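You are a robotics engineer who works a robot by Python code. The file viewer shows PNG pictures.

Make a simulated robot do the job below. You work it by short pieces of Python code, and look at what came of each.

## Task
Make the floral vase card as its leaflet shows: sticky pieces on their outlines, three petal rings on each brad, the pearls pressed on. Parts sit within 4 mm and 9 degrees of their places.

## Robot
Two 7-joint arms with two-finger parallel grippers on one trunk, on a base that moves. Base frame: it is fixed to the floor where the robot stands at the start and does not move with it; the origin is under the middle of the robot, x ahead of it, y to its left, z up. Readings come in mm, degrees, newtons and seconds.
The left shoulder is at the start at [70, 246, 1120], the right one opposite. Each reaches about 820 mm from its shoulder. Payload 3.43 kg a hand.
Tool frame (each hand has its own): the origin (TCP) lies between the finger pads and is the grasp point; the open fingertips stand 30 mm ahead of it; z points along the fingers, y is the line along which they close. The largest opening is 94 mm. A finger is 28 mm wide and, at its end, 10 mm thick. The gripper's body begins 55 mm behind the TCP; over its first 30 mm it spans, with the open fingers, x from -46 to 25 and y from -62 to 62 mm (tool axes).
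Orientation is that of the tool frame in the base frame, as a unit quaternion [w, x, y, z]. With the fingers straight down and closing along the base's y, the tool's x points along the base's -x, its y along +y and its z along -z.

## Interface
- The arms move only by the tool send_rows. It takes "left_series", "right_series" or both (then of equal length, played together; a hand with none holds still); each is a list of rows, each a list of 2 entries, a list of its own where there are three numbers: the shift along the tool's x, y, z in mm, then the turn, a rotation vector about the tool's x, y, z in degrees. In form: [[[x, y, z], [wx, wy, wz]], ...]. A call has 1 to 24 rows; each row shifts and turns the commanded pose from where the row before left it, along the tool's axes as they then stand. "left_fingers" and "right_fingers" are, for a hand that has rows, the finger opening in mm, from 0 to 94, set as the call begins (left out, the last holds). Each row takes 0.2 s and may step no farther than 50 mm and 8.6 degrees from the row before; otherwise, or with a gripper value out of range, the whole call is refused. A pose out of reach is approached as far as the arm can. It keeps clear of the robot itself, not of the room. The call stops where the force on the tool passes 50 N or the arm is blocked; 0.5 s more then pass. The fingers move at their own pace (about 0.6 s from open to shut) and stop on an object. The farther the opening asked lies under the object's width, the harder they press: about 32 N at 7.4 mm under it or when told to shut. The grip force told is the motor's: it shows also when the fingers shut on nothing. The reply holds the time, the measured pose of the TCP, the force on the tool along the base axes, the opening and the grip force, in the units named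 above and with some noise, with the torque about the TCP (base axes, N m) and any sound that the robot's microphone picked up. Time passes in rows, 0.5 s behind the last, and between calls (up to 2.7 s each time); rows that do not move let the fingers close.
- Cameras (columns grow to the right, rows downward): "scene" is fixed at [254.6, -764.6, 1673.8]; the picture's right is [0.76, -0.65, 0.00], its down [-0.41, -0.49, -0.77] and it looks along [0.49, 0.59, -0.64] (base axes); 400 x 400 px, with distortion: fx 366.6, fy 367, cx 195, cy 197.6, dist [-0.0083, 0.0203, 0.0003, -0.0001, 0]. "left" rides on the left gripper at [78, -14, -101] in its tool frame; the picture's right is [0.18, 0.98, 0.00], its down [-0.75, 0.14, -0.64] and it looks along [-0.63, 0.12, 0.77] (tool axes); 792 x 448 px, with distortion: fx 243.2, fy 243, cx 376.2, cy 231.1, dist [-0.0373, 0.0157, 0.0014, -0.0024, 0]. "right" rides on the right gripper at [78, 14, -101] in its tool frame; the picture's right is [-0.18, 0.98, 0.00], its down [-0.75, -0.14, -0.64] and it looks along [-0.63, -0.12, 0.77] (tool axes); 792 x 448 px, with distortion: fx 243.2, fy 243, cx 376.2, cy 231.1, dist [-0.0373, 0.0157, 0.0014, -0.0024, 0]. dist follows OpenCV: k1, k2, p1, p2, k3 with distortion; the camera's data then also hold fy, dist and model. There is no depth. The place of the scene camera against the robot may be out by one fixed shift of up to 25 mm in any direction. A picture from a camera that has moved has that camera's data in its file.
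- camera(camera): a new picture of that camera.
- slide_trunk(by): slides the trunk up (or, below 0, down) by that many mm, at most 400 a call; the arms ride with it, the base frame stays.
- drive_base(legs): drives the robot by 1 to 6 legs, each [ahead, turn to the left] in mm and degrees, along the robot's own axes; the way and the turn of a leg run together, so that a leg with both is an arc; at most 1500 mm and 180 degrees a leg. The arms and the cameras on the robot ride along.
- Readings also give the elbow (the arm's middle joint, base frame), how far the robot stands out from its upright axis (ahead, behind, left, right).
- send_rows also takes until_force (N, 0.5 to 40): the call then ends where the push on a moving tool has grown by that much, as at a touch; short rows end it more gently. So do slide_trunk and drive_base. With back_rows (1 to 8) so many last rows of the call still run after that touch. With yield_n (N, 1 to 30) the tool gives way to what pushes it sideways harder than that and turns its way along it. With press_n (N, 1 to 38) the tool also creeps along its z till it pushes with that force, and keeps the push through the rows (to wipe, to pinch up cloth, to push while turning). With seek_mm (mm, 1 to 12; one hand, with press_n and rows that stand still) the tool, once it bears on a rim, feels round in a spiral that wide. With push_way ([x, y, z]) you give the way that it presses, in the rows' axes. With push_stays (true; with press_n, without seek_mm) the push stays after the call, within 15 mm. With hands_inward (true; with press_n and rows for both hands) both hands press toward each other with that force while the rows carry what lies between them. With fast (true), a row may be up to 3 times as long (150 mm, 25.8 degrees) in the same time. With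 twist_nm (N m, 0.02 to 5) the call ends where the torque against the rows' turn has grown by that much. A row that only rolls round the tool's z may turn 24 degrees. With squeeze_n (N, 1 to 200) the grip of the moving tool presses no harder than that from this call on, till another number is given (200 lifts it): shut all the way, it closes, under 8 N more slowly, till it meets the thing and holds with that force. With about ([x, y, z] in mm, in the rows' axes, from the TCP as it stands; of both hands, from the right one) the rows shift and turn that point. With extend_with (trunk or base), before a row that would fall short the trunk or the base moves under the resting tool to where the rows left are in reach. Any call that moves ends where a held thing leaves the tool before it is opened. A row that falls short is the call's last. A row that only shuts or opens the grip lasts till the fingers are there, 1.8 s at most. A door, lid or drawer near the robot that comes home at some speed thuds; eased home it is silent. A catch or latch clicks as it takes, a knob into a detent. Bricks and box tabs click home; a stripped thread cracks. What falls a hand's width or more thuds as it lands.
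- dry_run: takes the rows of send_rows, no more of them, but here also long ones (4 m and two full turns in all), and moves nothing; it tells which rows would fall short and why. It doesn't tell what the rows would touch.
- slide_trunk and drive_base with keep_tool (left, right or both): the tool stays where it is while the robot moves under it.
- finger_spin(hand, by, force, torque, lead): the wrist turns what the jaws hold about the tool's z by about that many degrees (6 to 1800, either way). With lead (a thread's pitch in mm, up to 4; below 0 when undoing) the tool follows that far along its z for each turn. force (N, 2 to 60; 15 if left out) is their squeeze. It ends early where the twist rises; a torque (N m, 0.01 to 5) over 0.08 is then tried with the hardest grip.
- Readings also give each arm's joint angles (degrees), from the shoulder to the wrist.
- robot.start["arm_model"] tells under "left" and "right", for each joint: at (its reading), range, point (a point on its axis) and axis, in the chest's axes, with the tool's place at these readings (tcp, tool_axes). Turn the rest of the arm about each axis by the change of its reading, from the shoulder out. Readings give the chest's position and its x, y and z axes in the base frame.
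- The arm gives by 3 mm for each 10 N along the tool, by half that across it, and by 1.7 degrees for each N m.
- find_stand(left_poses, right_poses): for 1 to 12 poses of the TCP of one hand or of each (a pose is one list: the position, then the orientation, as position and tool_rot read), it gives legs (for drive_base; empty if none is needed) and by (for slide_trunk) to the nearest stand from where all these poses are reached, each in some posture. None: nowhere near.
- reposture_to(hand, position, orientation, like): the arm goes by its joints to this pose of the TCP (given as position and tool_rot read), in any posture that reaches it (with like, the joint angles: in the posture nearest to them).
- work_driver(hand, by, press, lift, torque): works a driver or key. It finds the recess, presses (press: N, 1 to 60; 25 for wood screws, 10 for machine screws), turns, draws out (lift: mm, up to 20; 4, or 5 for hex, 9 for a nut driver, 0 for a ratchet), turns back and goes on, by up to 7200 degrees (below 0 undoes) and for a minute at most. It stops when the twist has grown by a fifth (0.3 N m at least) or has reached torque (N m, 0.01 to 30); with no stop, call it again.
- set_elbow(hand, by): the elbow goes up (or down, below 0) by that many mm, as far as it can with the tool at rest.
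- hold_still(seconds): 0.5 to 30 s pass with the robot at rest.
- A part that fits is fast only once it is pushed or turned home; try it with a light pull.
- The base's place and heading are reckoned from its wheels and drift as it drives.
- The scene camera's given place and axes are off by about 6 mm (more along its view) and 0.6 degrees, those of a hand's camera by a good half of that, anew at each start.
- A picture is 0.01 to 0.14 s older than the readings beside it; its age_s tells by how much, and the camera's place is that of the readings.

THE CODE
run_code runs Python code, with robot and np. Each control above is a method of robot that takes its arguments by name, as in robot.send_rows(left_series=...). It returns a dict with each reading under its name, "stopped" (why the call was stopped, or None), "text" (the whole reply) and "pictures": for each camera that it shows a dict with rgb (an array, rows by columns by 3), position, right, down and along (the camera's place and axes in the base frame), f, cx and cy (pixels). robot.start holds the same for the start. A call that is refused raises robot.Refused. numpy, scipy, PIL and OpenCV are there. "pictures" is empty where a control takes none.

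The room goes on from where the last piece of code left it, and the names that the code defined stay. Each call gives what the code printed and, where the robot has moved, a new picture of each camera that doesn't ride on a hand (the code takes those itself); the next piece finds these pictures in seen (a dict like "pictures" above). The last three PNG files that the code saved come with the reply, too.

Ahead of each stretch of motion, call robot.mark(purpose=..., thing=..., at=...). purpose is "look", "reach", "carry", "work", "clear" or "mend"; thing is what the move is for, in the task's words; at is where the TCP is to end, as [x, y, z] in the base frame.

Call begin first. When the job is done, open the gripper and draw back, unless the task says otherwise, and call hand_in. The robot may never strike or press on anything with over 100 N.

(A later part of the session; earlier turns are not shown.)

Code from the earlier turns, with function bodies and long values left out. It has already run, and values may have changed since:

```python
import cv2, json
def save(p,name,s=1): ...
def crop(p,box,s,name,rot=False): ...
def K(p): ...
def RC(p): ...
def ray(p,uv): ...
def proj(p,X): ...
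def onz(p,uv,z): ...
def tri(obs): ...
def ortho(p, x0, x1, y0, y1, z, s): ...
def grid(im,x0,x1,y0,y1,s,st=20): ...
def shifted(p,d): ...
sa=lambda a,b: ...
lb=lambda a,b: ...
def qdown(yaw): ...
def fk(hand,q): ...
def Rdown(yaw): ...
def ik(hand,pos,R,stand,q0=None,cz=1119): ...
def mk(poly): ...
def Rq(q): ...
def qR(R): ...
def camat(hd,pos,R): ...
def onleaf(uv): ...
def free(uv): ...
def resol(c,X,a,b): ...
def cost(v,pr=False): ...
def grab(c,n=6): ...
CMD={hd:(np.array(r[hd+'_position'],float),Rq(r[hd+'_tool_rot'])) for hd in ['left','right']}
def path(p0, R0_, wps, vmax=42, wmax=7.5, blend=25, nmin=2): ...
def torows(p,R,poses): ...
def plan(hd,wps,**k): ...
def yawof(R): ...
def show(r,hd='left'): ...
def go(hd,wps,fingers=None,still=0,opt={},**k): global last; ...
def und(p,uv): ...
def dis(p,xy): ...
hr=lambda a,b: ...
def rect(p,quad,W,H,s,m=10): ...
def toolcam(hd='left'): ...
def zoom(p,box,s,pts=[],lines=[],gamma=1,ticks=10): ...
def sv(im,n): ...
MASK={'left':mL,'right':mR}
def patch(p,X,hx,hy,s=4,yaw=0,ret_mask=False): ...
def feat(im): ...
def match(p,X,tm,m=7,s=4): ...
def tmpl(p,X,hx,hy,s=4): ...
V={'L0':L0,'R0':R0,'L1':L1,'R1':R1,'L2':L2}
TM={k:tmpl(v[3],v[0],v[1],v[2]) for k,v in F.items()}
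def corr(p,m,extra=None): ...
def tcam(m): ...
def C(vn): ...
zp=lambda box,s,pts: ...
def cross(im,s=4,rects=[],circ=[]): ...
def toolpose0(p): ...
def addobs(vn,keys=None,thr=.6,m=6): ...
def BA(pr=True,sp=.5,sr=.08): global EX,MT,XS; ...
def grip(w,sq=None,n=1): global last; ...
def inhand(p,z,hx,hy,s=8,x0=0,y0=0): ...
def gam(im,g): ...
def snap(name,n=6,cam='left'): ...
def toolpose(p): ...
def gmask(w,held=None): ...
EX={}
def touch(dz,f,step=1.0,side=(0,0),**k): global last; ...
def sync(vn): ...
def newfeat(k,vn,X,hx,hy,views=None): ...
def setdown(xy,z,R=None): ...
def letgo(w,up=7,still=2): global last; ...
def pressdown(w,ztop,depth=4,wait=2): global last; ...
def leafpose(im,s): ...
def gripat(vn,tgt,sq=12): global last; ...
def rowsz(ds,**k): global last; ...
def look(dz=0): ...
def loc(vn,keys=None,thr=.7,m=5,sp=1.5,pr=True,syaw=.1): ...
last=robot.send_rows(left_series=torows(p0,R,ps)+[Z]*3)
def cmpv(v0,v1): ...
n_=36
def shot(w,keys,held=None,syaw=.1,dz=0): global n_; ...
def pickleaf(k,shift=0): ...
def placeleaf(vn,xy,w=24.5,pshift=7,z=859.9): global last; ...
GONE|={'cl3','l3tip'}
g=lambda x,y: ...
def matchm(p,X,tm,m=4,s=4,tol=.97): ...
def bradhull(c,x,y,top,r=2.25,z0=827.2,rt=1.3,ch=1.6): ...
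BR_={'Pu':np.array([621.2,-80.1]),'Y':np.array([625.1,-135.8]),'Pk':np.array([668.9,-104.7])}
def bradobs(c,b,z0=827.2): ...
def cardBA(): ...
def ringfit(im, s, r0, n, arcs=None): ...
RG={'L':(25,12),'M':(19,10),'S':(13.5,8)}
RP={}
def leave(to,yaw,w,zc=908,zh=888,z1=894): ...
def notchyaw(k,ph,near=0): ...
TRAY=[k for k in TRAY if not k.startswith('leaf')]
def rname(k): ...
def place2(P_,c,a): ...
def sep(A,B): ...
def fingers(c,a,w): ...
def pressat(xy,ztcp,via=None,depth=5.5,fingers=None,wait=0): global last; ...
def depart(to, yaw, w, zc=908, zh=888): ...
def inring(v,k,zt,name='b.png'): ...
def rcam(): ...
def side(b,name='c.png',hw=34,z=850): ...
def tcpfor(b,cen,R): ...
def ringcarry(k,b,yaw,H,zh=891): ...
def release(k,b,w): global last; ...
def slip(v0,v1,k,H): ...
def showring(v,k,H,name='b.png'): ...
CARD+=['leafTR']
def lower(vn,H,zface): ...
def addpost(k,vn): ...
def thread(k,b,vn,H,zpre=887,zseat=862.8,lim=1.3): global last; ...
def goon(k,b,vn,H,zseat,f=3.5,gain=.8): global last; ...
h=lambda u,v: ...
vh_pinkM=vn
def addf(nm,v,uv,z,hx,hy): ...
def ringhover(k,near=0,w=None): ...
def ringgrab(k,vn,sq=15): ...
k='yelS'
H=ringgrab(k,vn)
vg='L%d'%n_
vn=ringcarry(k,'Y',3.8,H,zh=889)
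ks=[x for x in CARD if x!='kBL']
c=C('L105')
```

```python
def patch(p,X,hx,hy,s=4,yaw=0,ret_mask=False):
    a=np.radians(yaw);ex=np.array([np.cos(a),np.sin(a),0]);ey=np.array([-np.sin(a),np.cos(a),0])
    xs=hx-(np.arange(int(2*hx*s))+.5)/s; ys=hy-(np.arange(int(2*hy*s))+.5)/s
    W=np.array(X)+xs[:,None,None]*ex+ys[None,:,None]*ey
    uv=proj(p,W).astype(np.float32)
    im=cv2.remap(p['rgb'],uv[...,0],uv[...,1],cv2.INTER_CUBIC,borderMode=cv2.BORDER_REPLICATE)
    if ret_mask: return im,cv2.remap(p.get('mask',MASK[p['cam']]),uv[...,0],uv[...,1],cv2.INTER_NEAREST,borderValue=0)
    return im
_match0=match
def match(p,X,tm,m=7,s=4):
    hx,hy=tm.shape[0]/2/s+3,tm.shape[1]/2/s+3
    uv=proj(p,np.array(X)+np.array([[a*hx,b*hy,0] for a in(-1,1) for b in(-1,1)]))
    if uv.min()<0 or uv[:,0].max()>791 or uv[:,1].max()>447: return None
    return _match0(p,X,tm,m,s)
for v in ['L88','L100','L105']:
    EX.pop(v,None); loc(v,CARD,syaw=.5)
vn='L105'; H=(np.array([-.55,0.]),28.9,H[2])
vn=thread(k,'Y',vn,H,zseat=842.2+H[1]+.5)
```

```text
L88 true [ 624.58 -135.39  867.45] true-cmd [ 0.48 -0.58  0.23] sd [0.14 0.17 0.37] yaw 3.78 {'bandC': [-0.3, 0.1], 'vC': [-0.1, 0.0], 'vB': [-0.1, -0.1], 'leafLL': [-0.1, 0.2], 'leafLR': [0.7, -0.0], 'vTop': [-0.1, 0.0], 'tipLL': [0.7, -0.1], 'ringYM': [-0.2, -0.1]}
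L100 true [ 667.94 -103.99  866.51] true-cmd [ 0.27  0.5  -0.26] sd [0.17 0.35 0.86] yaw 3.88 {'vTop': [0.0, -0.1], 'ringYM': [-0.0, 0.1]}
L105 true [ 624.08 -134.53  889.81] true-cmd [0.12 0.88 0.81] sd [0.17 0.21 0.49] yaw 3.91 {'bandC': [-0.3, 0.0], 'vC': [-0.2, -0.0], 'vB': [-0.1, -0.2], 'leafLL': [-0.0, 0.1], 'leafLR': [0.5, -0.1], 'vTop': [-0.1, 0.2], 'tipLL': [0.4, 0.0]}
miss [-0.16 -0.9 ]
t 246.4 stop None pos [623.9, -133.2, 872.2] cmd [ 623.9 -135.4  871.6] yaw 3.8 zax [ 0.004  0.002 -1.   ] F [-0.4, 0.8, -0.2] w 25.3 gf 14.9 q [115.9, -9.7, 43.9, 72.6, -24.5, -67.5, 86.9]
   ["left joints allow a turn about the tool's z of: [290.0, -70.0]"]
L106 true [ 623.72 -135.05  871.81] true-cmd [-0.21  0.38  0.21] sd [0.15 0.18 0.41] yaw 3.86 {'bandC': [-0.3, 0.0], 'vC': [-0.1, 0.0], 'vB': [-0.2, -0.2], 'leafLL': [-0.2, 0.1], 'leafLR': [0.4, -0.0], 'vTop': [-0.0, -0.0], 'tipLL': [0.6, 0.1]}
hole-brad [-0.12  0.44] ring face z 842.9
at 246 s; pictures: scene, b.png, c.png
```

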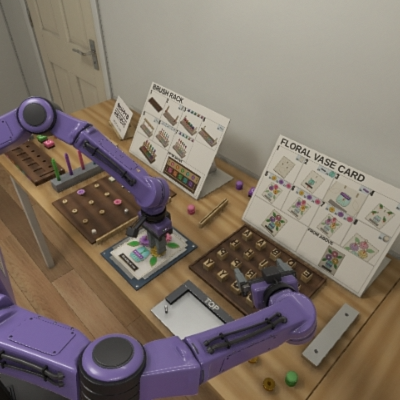

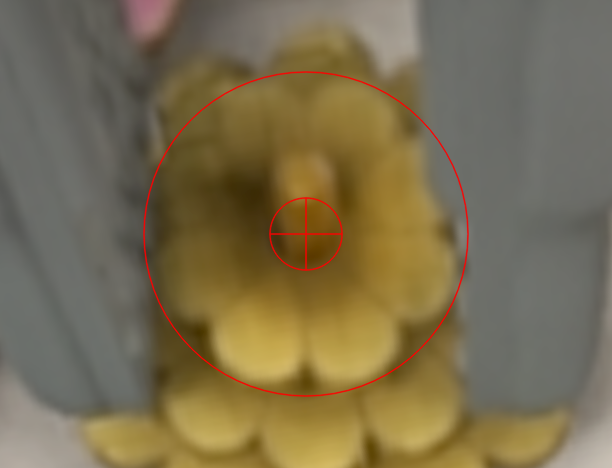

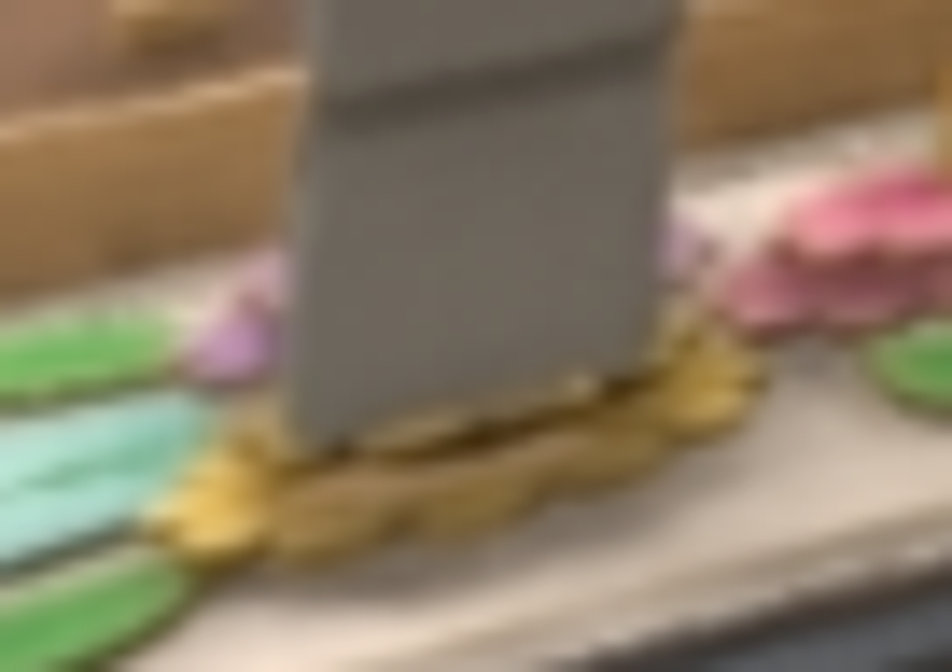

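```python
sync(vn); vn=release(k,'Y',36); sync(vn)
k='purS'; vn=ringhover(k,0,36); save(V[vn],'b.png',2)
```

```text
t 247.7 stop None pos [622.3, -133.8, 871.3] cmd [ 623.7 -135.   871.8] yaw 3.8 zax [ 0.004  0.002 -1.   ] F [-0.8, -0.6, -0.4] w 36.3 gf 0.1 q [115.9, -9.9, 43.9, 72.6, -24.5, -67.4, 87.0]
   ["left joints allow a turn about the tool's z of: [290.0, -70.0]"]
L107 true [ 622.92 -136.04  871.39] true-cmd [-0.79 -0.99 -0.43] sd [0.15 0.19 0.42] yaw 3.89 {'bandC': [-0.3, 0.1], 'vC': [-0.1, 0.0], 'vB': [-0.2, -0.1], 'leafLL': [-0.1, 0.1], 'leafLR': [0.4, -0.2], 'vTop': [-0.1, 0.1], 'tipLL': [0.6, -0.0]}
on brad: offset [ 0.84 -0.01] radius 13.33 phase 22.0
t 250.6 stop None pos [569.2, 262.8, 889.2] cmd [569.8 261.4 890. ] yaw -12.9 zax [-0.002  0.    -1.   ] F [0.4, 0.1, 0.9] w 36.3 gf 0.1 q [155.8, 56.2, 6.8, 124.3, -54.8, -66.7, 51.7]
   ["left joints allow a turn about the tool's z of: [230.0, -210.0]"]
L108 true [568.81 260.9  889.9 ] true-cmd [-1.   -0.48 -0.1 ] sd [0.17 0.17 0.27] yaw -12.80 {'purS': [0.2, 0.1], 'pyelL': [-0.2, 0.0], 'ppurL': [0.1, -0.0], 'pyelM': [-0.1, 0.0], 'ppinkM': [-0.1, -0.1]}
ring (array([-0.40462491, -0.23424381]), np.float64(13.601600115909779), np.float64(22.476218703783303), 0.10091057841208917, np.float64(4.874395997060995))
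(array([569.37296873, 261.23958752, 839.3       ]), np.float64(9.800671771665797)) yaw -12.675546932117506 -12.699328228334203
at 251 s; pictures: scene, d.png, a.png, b.png
```

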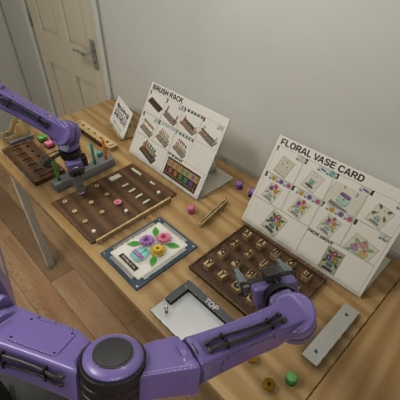

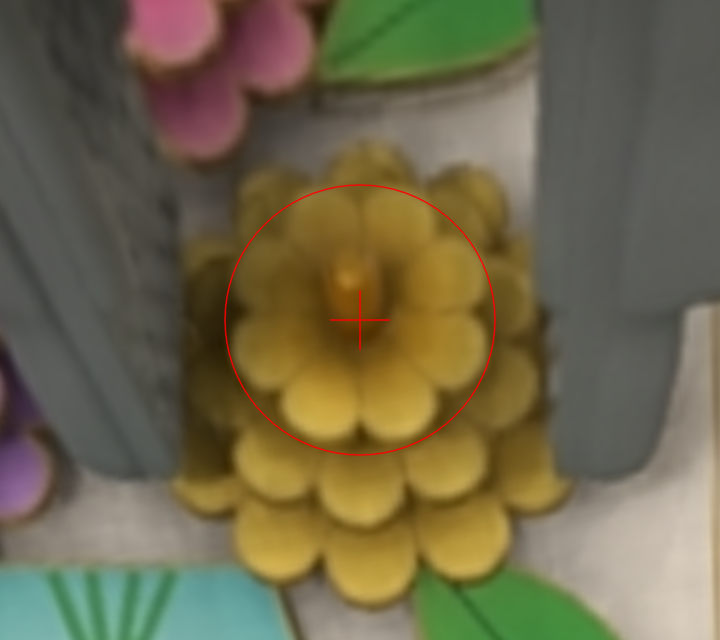

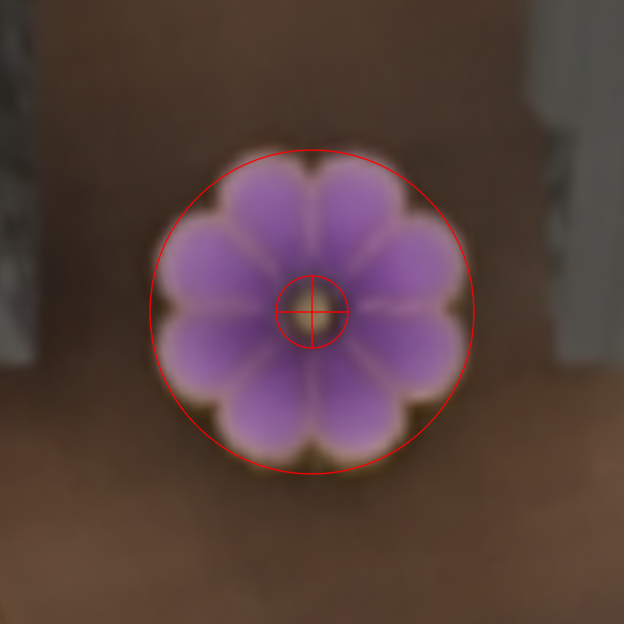

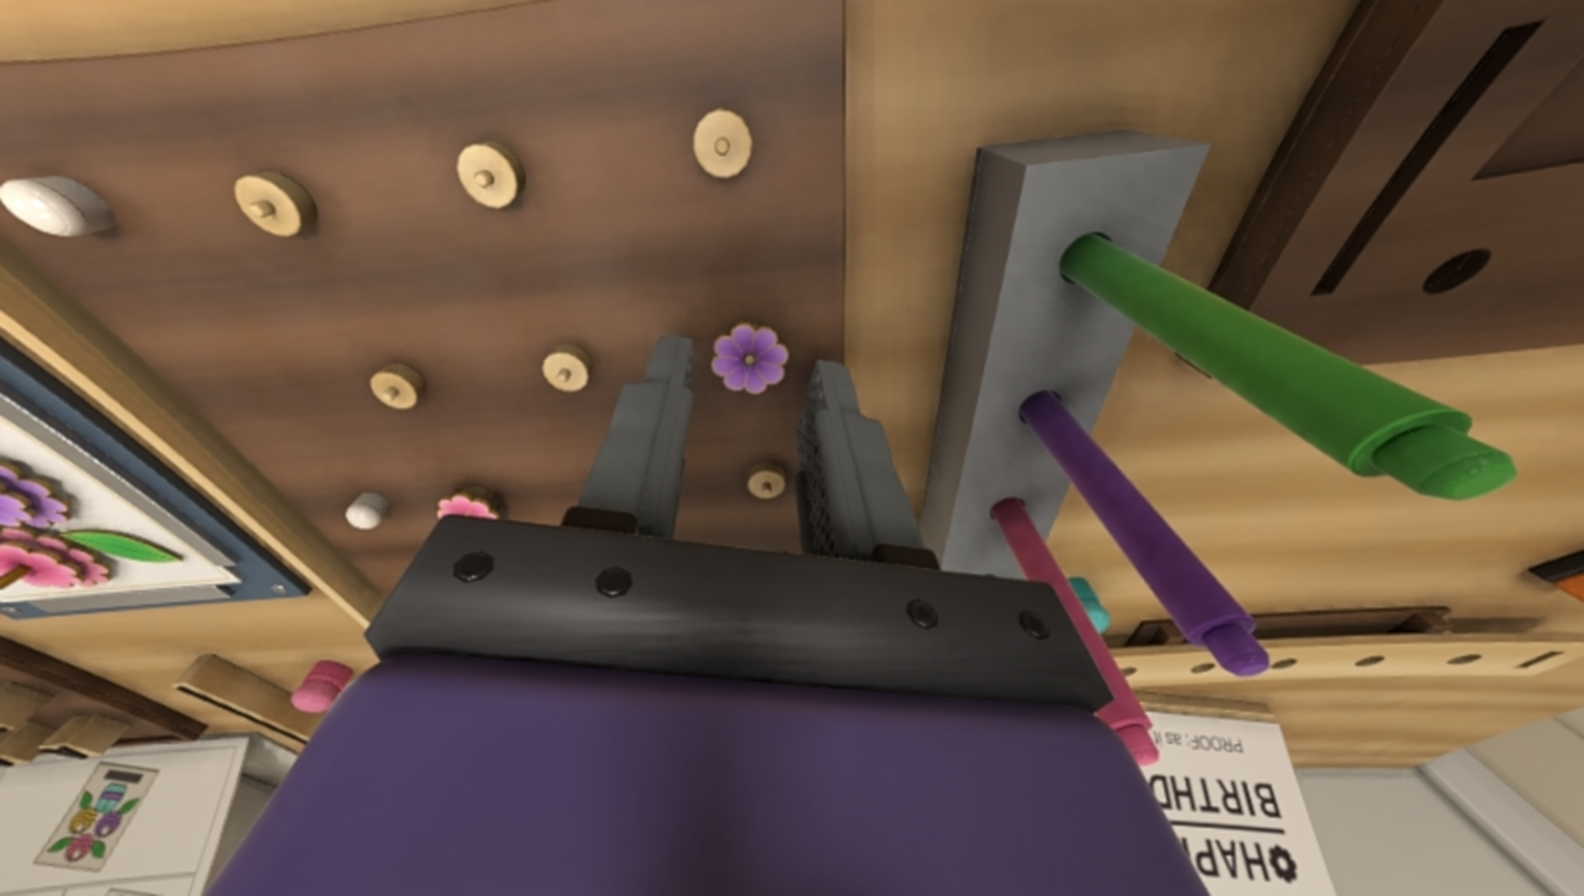

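```python
addpost('yelS',vn); vh_purS=vn; RP[k]=(RP[k][0]+[.35,-.05,0],RP[k][1])
H=ringgrab(k,vn); vg='L%d'%n_; showring(vg,k,H,'d.png')
assert 21<last['left_gripper_width']<27 and np.linalg.norm(H[0])<1.6
sync(vg); vn=ringcarry(k,'Pu',3.8,H,zh=889); slip(vg,vn,k,H); showring(vn,k,H); showring(vg,k,H,'d.png')
```

```text
t 251.7 stop None pos [571.1, 262.9, 867.6] cmd [569.7 261.2 868.5] yaw -12.7 zax [-0.004  0.002 -1.   ] F [0.3, -0.3, -0.6] w 36.3 gf 0.1 q [150.8, 55.5, 7.8, 123.0, -58.1, -63.0, 51.5]
   ["left joints allow a turn about the tool's z of: [230.0, -220.0]"]
L109 true [571.24 261.91 867.95] true-cmd [ 1.52  0.72 -0.55] sd [0.12 0.13 0.23] yaw -12.76 {'purS': [0.2, 0.3], 'pyelL': [-0.2, -0.0], 'ppurL': [0.1, -0.1], 'pyelM': [0.0, 0.0], 'ppinkM': [-0.1, -0.0], 'pyelS': [-0.1, -0.0]}
t 252.7 stop None pos [569.9, 262.6, 868.3] cmd [569.7 261.2 868.5] yaw -12.7 zax [ 0.  0. -1.] F [0.7, 0.2, 0.2] w 25.4 gf 12.2 q [151.5, 55.6, 7.4, 123.4, -58.2, -62.8, 51.6]
   ["left joints allow a turn about the tool's z of: [230.0, -220.0]"]
L110 true [570.08 261.48 868.83] true-cmd [0.36 0.29 0.33] sd [0.14 0.16 0.31] yaw -12.76 {'ppinkL': [-0.1, -0.0], 'ppurL': [0.1, -0.1], 'pyelM': [-0.1, 0.0], 'ppinkM': [0.1, -0.0], 'pyelS': [0.0, 0.1]}
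in hand: centre (tool x,y) [ 0.15 -0.02] z 29.53 radius 13.89 phase 21.0 res 0.15
t 255.4 stop None pos [618.5, -78.5, 889.3] cmd [621.  -79.4 889. ] yaw 3.7 zax [ 0.002  0.002 -1.   ] F [0.3, -0.2, -0.1] w 25.1 gf 15.9 q [123.4, -0.9, 42.1, 86.1, -26.2, -63.3, 84.6]
   ["left joints allow a turn about the tool's z of: [290.0, -100.0]"]
L111 true [618.5  -79.59 889.34] true-cmd [-2.46 -0.15  0.34] sd [0.13 0.13 0.27] yaw 3.76 {'bandC': [-0.1, 0.1], 'vC': [-0.0, 0.0], 'vB': [0.0, -0.1], 'kTR': [0.2, 0.0], 'leafLL': [0.0, 0.0], 'leafLR': [0.0, -0.2], 'leafTR': [-0.5, 0.1], 'tipTR': [0.2, 0.0], 'vTop': [0.1, -0.0], 'tipLL': [-0.0, -0.0]}
slip (tool x,y) 0.25 -0.125 ncc 0.65
at 255 s; pictures: scene, a.png, b.png, d.png
```

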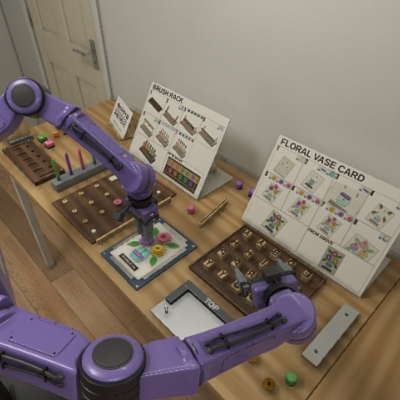

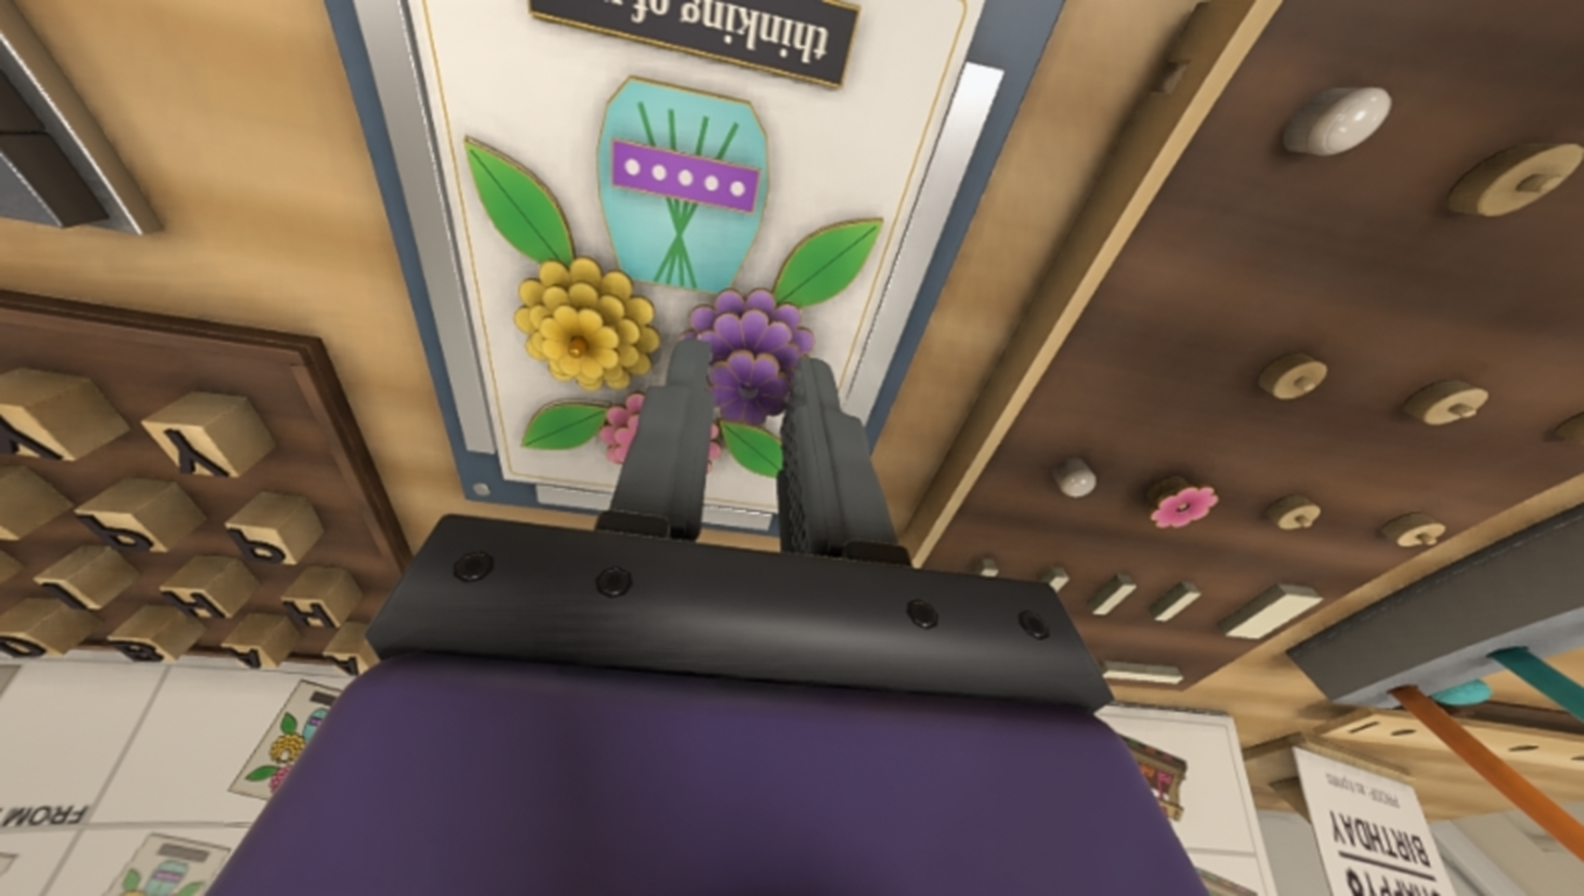

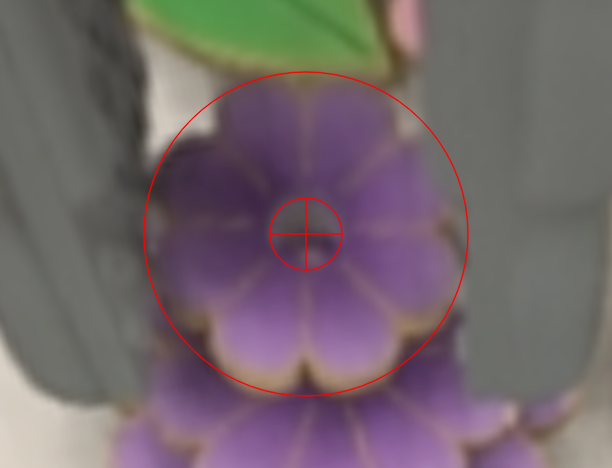

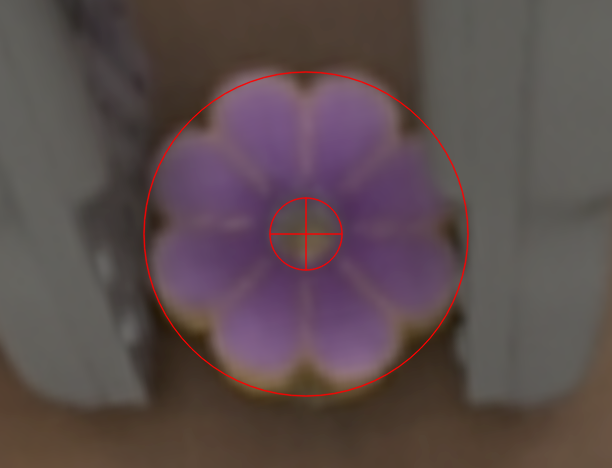

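```python
H=(np.array([-.42,0.]),29.4,H[2])
vn=thread(k,'Pu',vn,H,zseat=842.2+H[1]+.4)
```

```text
miss [1.9 0.1]
t 256.1 stop None pos [621.5, -77.8, 886.7] cmd [620.4 -79.5 887. ] yaw 3.7 zax [ 0.004  0.    -1.   ] F [0.0, -0.4, 0.9] w 25.1 gf 14.9 q [123.0, -0.9, 41.9, 85.7, -26.3, -63.1, 84.3]
   ["left joints allow a turn about the tool's z of: [290.0, -100.0]"]
L112 true [621.07 -78.95 887.4 ] true-cmd [0.67 0.54 0.4 ] sd [0.12 0.13 0.26] yaw 3.80 {'bandC': [-0.0, 0.2], 'vC': [-0.0, 0.1], 'vB': [-0.0, 0.0], 'kTR': [0.2, -0.1], 'leafLL': [0.1, 0.0], 'leafLR': [-0.0, -0.2], 'leafTR': [-0.4, 0.1], 'tipTR': [0.1, 0.0], 'vTop': [0.0, -0.0], 'tipLL': [-0.0, -0.1]}
miss [-0.67 -0.54]
t 258.1 stop None pos [620.7, -79.7, 871.6] cmd [620.4 -79.5 872. ] yaw 3.7 zax [ 0.004  0.    -1.   ] F [-1.2, 0.9, 0.9] w 25.1 gf 15.9 q [120.6, -1.3, 41.8, 85.0, -28.5, -61.9, 84.8]
   ["left joints allow a turn about the tool's z of: [290.0, -100.0]"]
L113 true [621.02 -79.92 872.47] true-cmd [ 0.62 -0.42  0.47] sd [0.1  0.1  0.23] yaw 3.82 {'bandC': [-0.0, 0.1], 'vC': [-0.0, 0.1], 'vB': [0.0, 0.0], 'kTR': [0.3, -0.0], 'leafLL': [0.0, -0.0], 'leafLR': [-0.0, -0.2], 'leafTR': [-0.4, 0.0], 'tipTR': [0.0, 0.0], 'vTop': [0.1, 0.0], 'tipLL': [-0.0, -0.1]}
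hole-brad [ 0.69 -0.44] ring face z 843.1
at 258 s; pictures: scene, b.png, c.png
```

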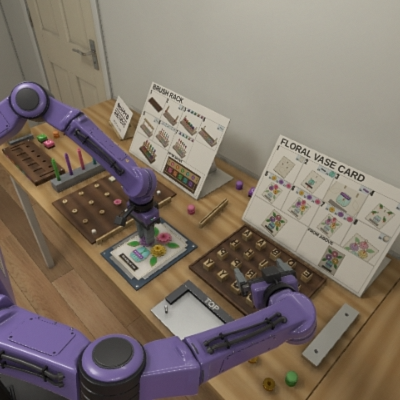

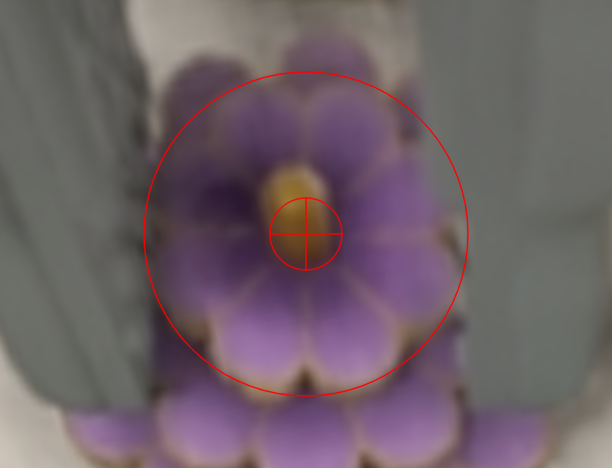

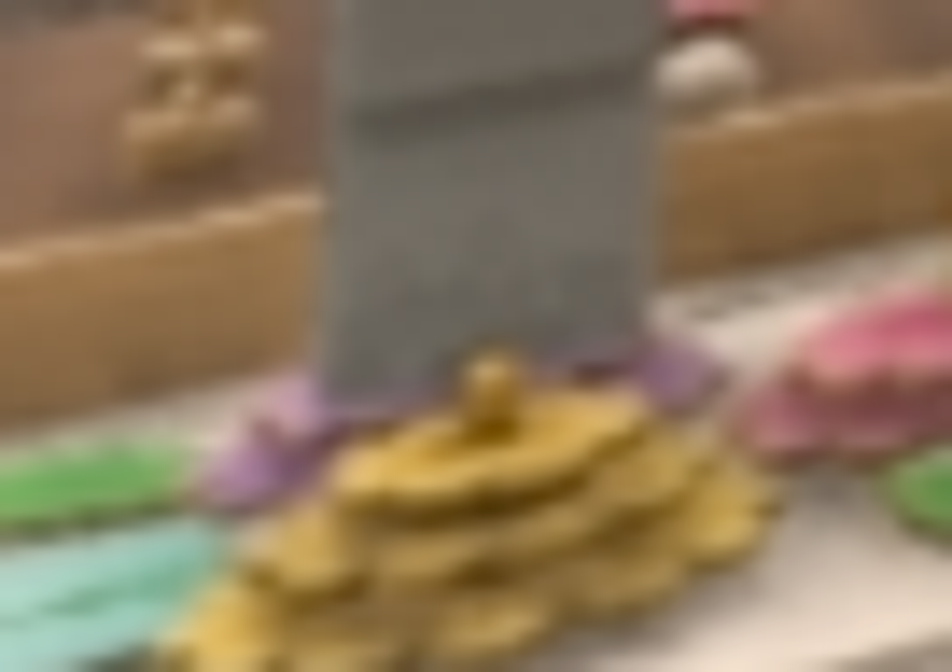

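```python
sync(vn); vn=release(k,'Pu',36); sync(vn)
k='pinkS'; vn=ringhover(k,0,36); save(V[vn],'b.png',2)
```

```text
t 258.6 stop None pos [620.9, -79.9, 871.4] cmd [621.  -79.9 872.5] yaw 3.7 zax [ 0.002  0.002 -1.   ] F [-0.1, 0.3, -0.6] w 36.3 gf 0.1 q [120.6, -1.3, 41.8, 84.9, -28.4, -61.9, 84.8]
   ["left joints allow a turn about the tool's z of: [290.0, -100.0]"]
L114 true [621.26 -80.2  872.12] true-cmd [ 0.24 -0.28 -0.35] sd [0.11 0.11 0.25] yaw 3.83 {'bandC': [-0.1, 0.1], 'vC': [-0.0, 0.0], 'vB': [0.0, -0.0], 'kTR': [0.1, 0.0], 'leafLL': [0.0, 0.1], 'leafLR': [-0.1, -0.1], 'vTop': [0.1, -0.1], 'tipLL': [-0.0, -0.1]}
on brad: offset [ 0.61 -0.19] radius 13.73 phase -22.1
t 260.7 stop None pos [643.8, 132.7, 890.1] cmd [642.8 130.2 890. ] yaw 15.4 zax [ 0.002  0.002 -1.   ] F [-0.4, -0.1, 0.3] w 36.3 gf 0.2 q [134.4, 26.5, 25.7, 104.9, -36.1, -57.5, 78.9]
   ["left joints allow a turn about the tool's z of: [280.0, -150.0]"]
L115 true [643.91 131.39 889.75] true-cmd [ 1.13  1.16 -0.25] sd [0.16 0.18 0.32] yaw 15.32 {'pinkS': [-0.2, 0.1], 'ppinkL': [0.2, -0.1], 'pyelL': [0.1, -0.1], 'pyelM': [-0.0, -0.1], 'ppinkM': [-0.1, 0.2]}
ring (array([-0.07796587, -0.01176095]), np.float64(13.629617411094953), np.float64(-22.261199980632465), 0.09315015569076879, np.float64(4.72701625403418))
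(array([642.70675742, 130.1902706 , 839.3       ]), np.float64(-6.84431722796371)) yaw 15.416882752668755 15.655682772036286
at 261 s; pictures: scene, d.png, a.png, b.png
```

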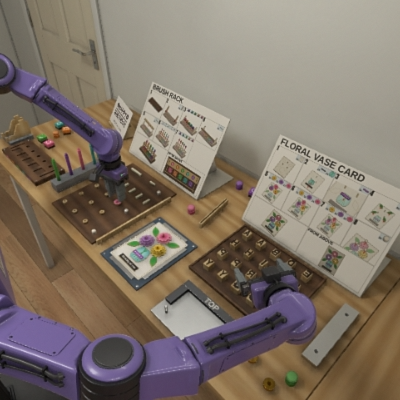

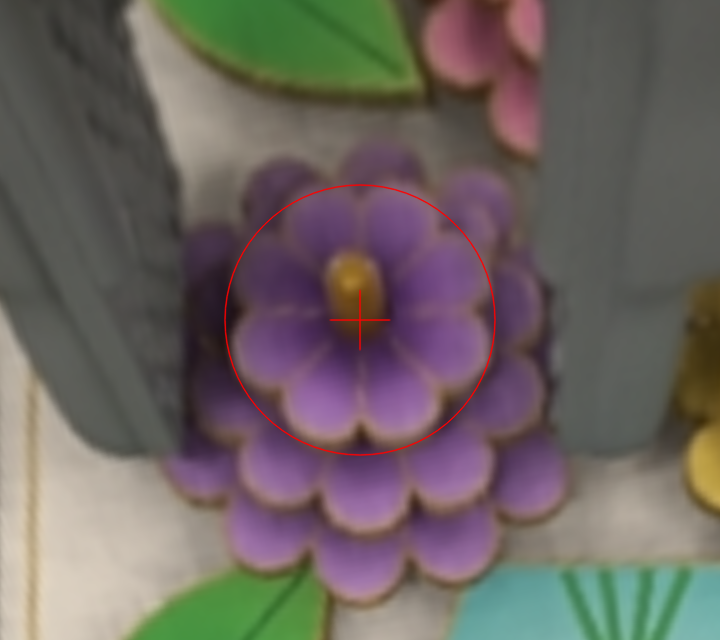

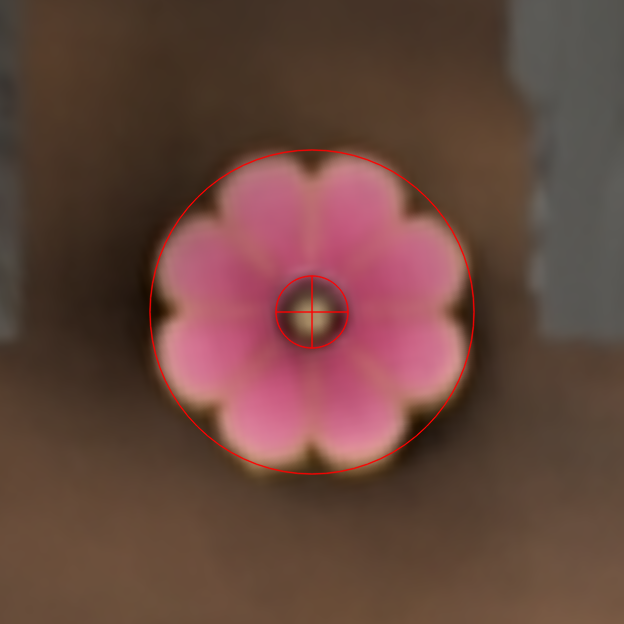

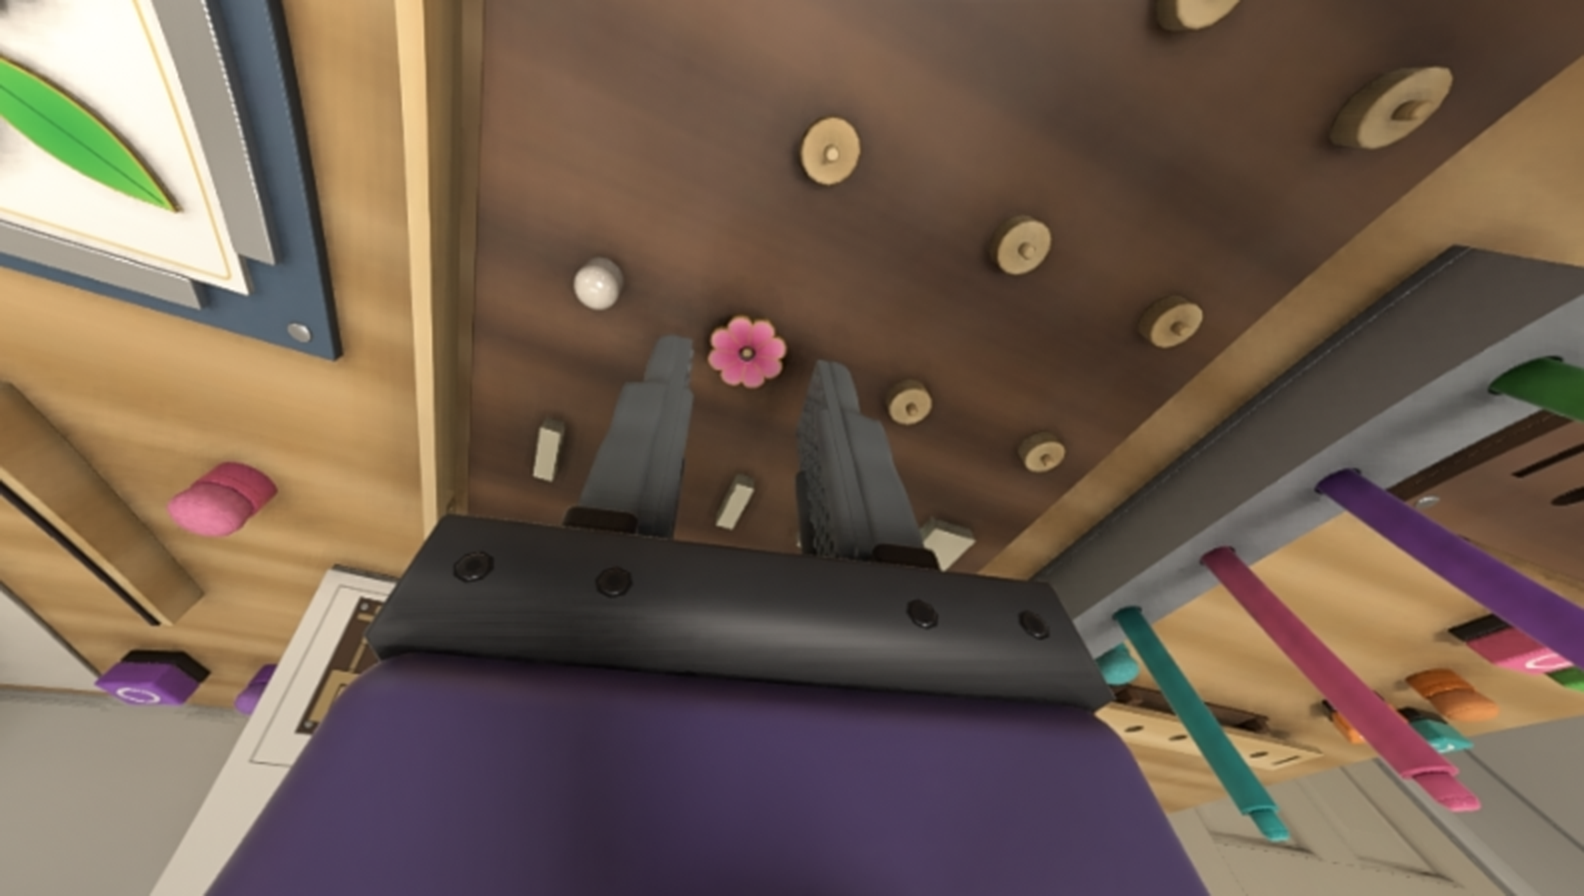

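```python
addpost('purM',vn); addpost('purS',vh_pinkS:=vn) if False else None
GONE.add('ringYM')
for nm,b,v in (('ringYS','Y','L111'),('ringPS','Pu','L114')):
    XS[nm]=np.r_[BR_[b]+np.array([-8.5,-.5]),842.2];TM[nm]=tmpl(C(v),XS[nm],4,8)
CARD.append('ringYS');CARD.append('ringPS')
H=ringgrab(k,vn); vg='L%d'%n_; showring(vg,k,H,'d.png')
assert 21<last['left_gripper_width']<27 and np.linalg.norm(H[0])<1.6
sync(vg); vn=ringcarry(k,'Pk',3.8,H,zh=889); slip(vg,vn,k,H); showring(vn,k,H); showring(vg,k,H,'d.png')
```

```text
t 261.6 stop None pos [642.8, 131.0, 869.8] cmd [642.7 130.2 868.5] yaw 15.5 zax [ 0.002  0.002 -1.   ] F [0.1, 0.4, -0.3] w 36.3 gf 0.1 q [131.5, 25.9, 25.8, 104.5, -38.8, -55.1, 79.7]
   ["left joints allow a turn about the tool's z of: [280.0, -150.0]"]
L116 true [642.83 129.59 869.06] true-cmd [ 0.12 -0.6   0.56] sd [0.13 0.18 0.33] yaw 15.53 {'pinkS': [-0.2, 0.0], 'ppinkL': [0.1, 0.0], 'pyelL': [-0.1, -0.1], 'pyelM': [0.1, -0.0]}
t 262.9 stop None pos [642.4, 131.3, 869.4] cmd [642.7 130.2 868.5] yaw 15.5 zax [ 0.002  0.002 -1.   ] F [0.1, 0.1, 0.2] w 24.9 gf 15.6 q [131.5, 25.9, 25.7, 104.6, -38.8, -55.0, 79.7]
   ["left joints allow a turn about the tool's z of: [280.0, -150.0]"]
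L117 true [642.42 129.89 868.51] true-cmd [-0.29 -0.3   0.01] sd [0.14 0.23 0.43] yaw 15.52 {'ppinkL': [0.1, 0.1], 'pyelL': [-0.2, 0.0], 'pyelM': [0.0, -0.1]}
in hand: centre (tool x,y) [-0.7  0. ] z 29.21 radius 13.66 phase -22.4 res 0.13
t 265.3 stop None pos [664.9, -103.3, 888.4] cmd [ 667.9 -104.5  889. ] yaw 3.9 zax [ 0.006 -0.002 -1.   ] F [-1.1, -0.1, 0.1] w 24.9 gf 15.6 q [115.2, -5.0, 43.6, 68.8, -23.2, -71.7, 81.8]
   ["left joints allow a turn about the tool's z of: [280.0, -100.0]"]
L118 true [ 665.36 -104.04  888.82] true-cmd [-2.51  0.43 -0.18] sd [0.14 0.15 0.32] yaw 4.16 {'vC': [-0.0, 0.1], 'kTR': [-0.0, -0.2], 'leafLL': [0.5, -0.2], 'tipTR': [0.2, -0.1], 'vTop': [-0.0, -0.1], 'ringYS': [-0.2, 0.3], 'ringPS': [-0.4, 0.2]}
slip (tool x,y) -0.25 0.125 ncc 0.76
at 265 s; pictures: scene, a.png, b.png, d.png
```

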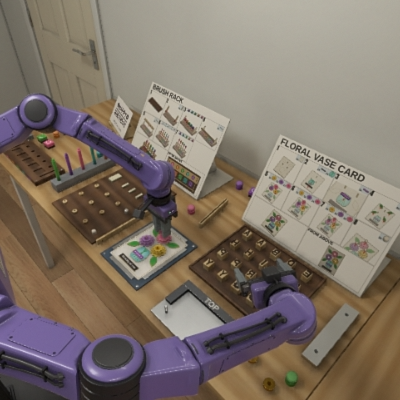

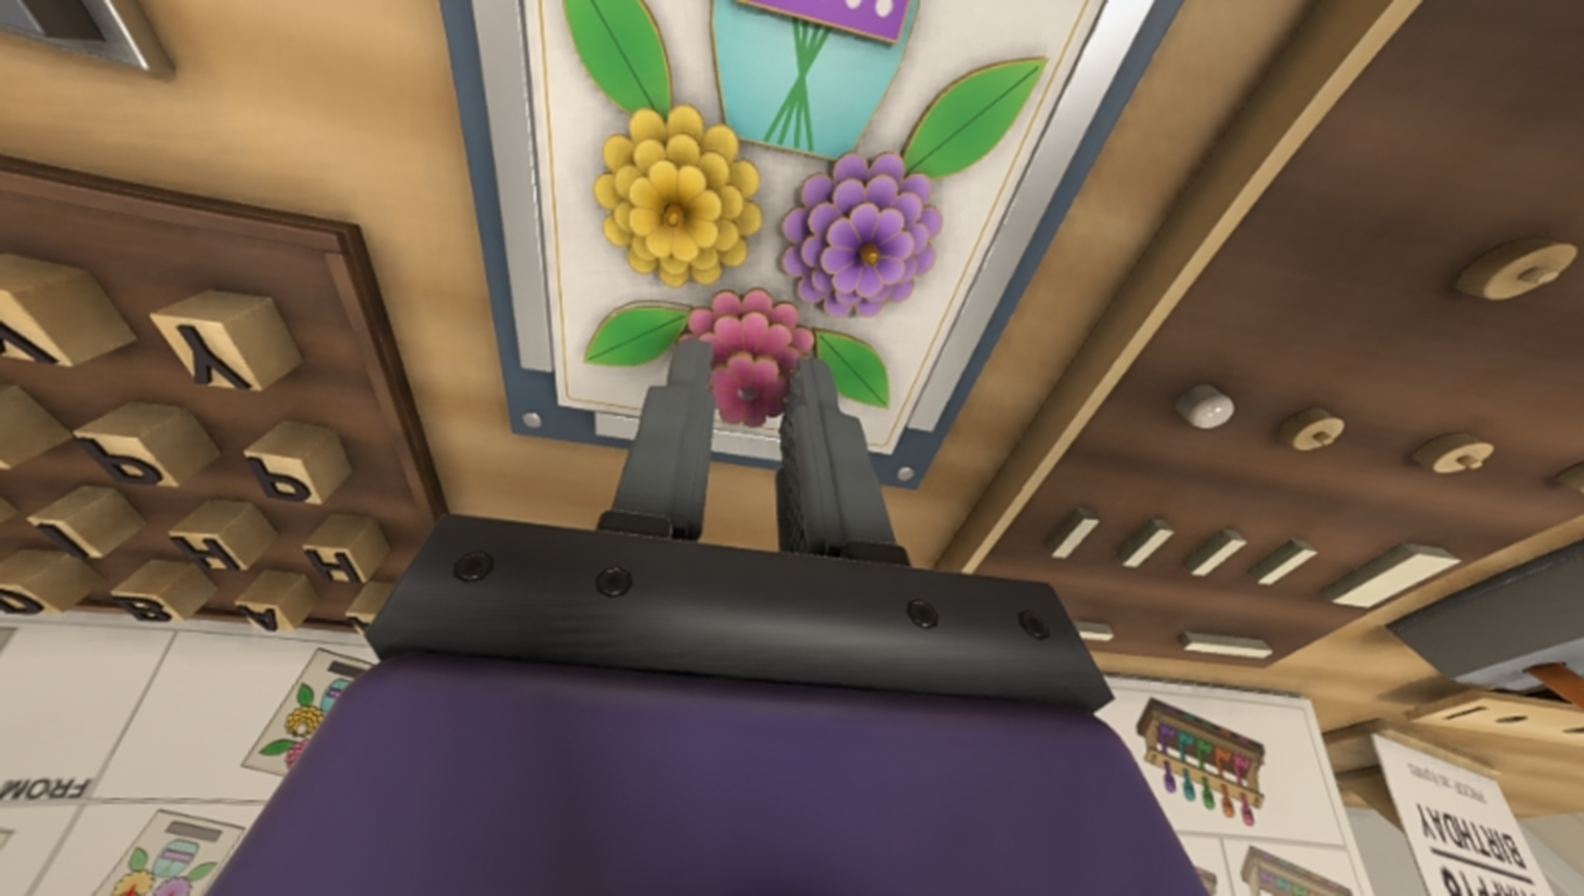

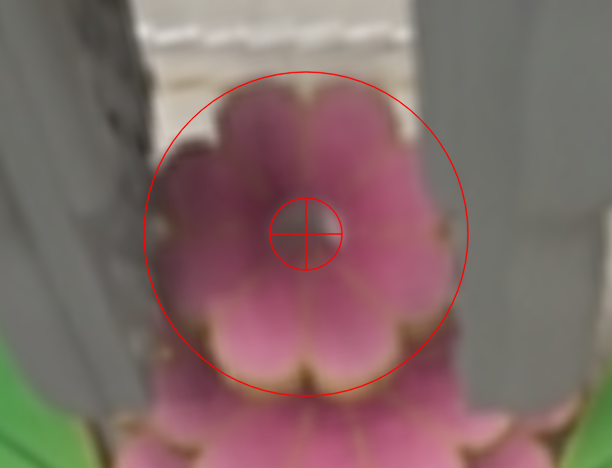

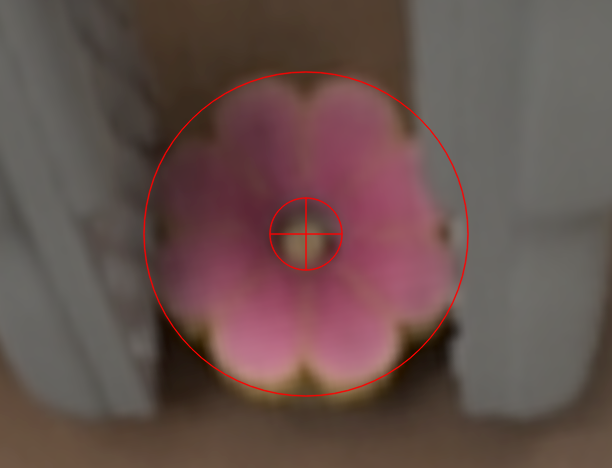

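```python
H=(np.array([-.85,0.]),29.2,H[2])
vn=thread(k,'Pk',vn,H,zseat=842.2+H[1]+.4)
```

```text
miss [ 2.36 -0.44]
t 266.0 stop None pos [668.2, -104.0, 886.7] cmd [ 667.7 -104.5  887. ] yaw 3.9 zax [ 0.006 -0.002 -1.   ] F [0.4, -0.3, -0.7] w 24.9 gf 15.7 q [114.6, -5.3, 43.5, 67.8, -23.1, -71.9, 81.5]
   ["left joints allow a turn about the tool's z of: [280.0, -100.0]"]
L119 true [ 668.2  -104.5   886.35] true-cmd [ 0.48 -0.02 -0.65] sd [0.14 0.15 0.36] yaw 4.13 {'kTR': [0.0, -0.1], 'tipTR': [0.2, -0.0], 'vTop': [0.2, -0.3], 'ringYS': [-0.2, 0.2], 'ringPS': [-0.1, 0.2]}
miss [-0.48  0.02]
t 267.9 stop None pos [667.6, -103.9, 871.7] cmd [ 667.7 -104.5  871.8] yaw 3.9 zax [ 0.004 -0.002 -1.   ] F [-0.7, -0.3, 0.4] w 24.4 gf 14.7 q [113.2, -5.8, 42.6, 67.3, -23.9, -70.4, 80.9]
   ["left joints allow a turn about the tool's z of: [280.0, -110.0]"]
L120 true [ 668.45 -103.85  871.89] true-cmd [0.72 0.63 0.09] sd [0.12 0.13 0.31] yaw 4.17 {'kTR': [-0.1, -0.0], 'tipTR': [0.3, 0.0], 'vTop': [0.3, -0.2], 'ringYS': [-0.2, 0.1], 'ringPS': [-0.2, 0.1]}
hole-brad [0.79 0.62] ring face z 842.7
at 268 s; pictures: scene, b.png, c.png
```

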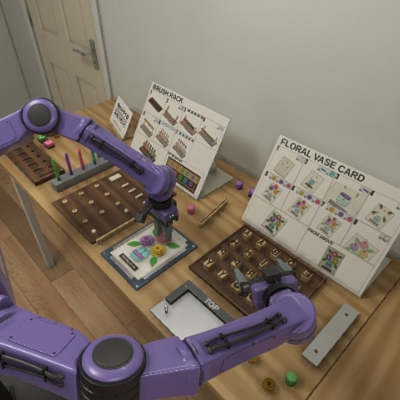

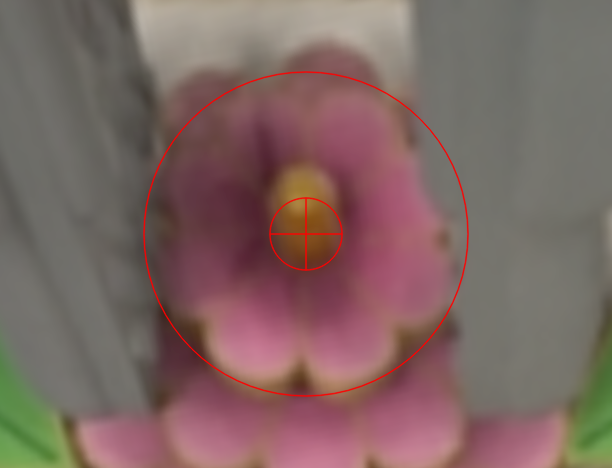

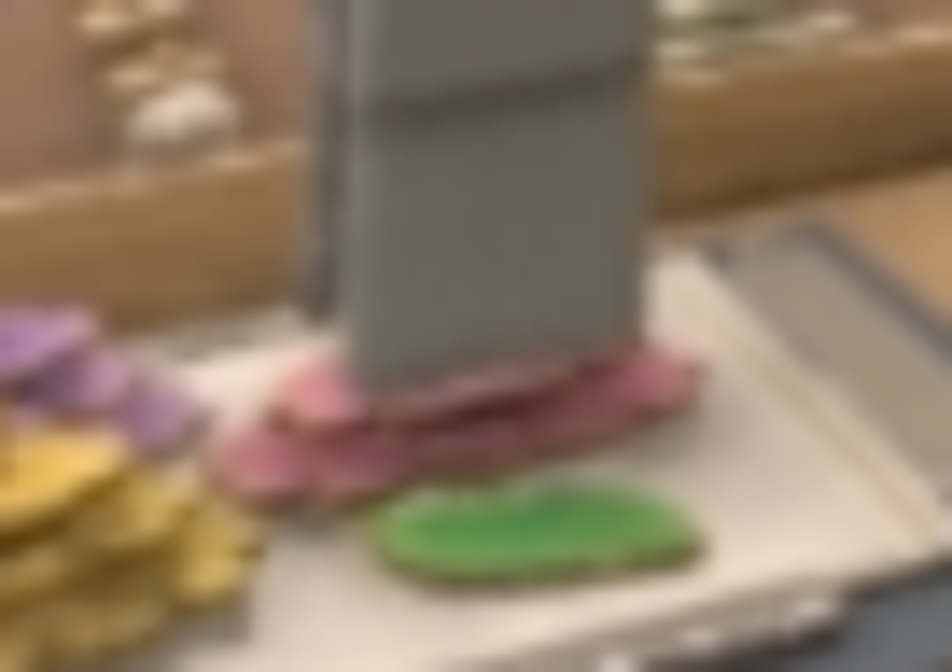

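```python
P1=np.array([512,68,832.]);P2=np.array([643,77,832.]);P3=np.array([785,80,832.])
def crop(v,X,hw=24,s=9):
    c=C(v);u=proj(c,X).astype(int)
    return zoom(c,(u[0]-hw,u[1]-hw,u[0]+hw,u[1]+hw),s,ticks=0)
def lab(im,t): im=im.copy();cv2.putText(im,t,(5,18),0,.6,(0,255,255),1);return im
row=lambda vs,X,**k:np.hstack([lab(crop(v,X,**k),v) for v in vs])
sv(np.vstack([row(['L82','L84','L95','L102'],P1,hw=28,s=7),row(['L108','L111','L81','L105'],P1,hw=28,s=7),row(['L115','L116','L118','L120'],P2,hw=28,s=7)]),'a.png')
q=rcam();
ims=[]
for X in (P1,P2,P3):
    u=proj(q,X).astype(int);ims.append(zoom(q,(u[0]-14,u[1]-14,u[0]+14,u[1]+14),14,ticks=0)[::-1,::-1])
sv(np.hstack(ims),'b.png')
```

```text
at 268 s; pictures: a.png, b.png
```

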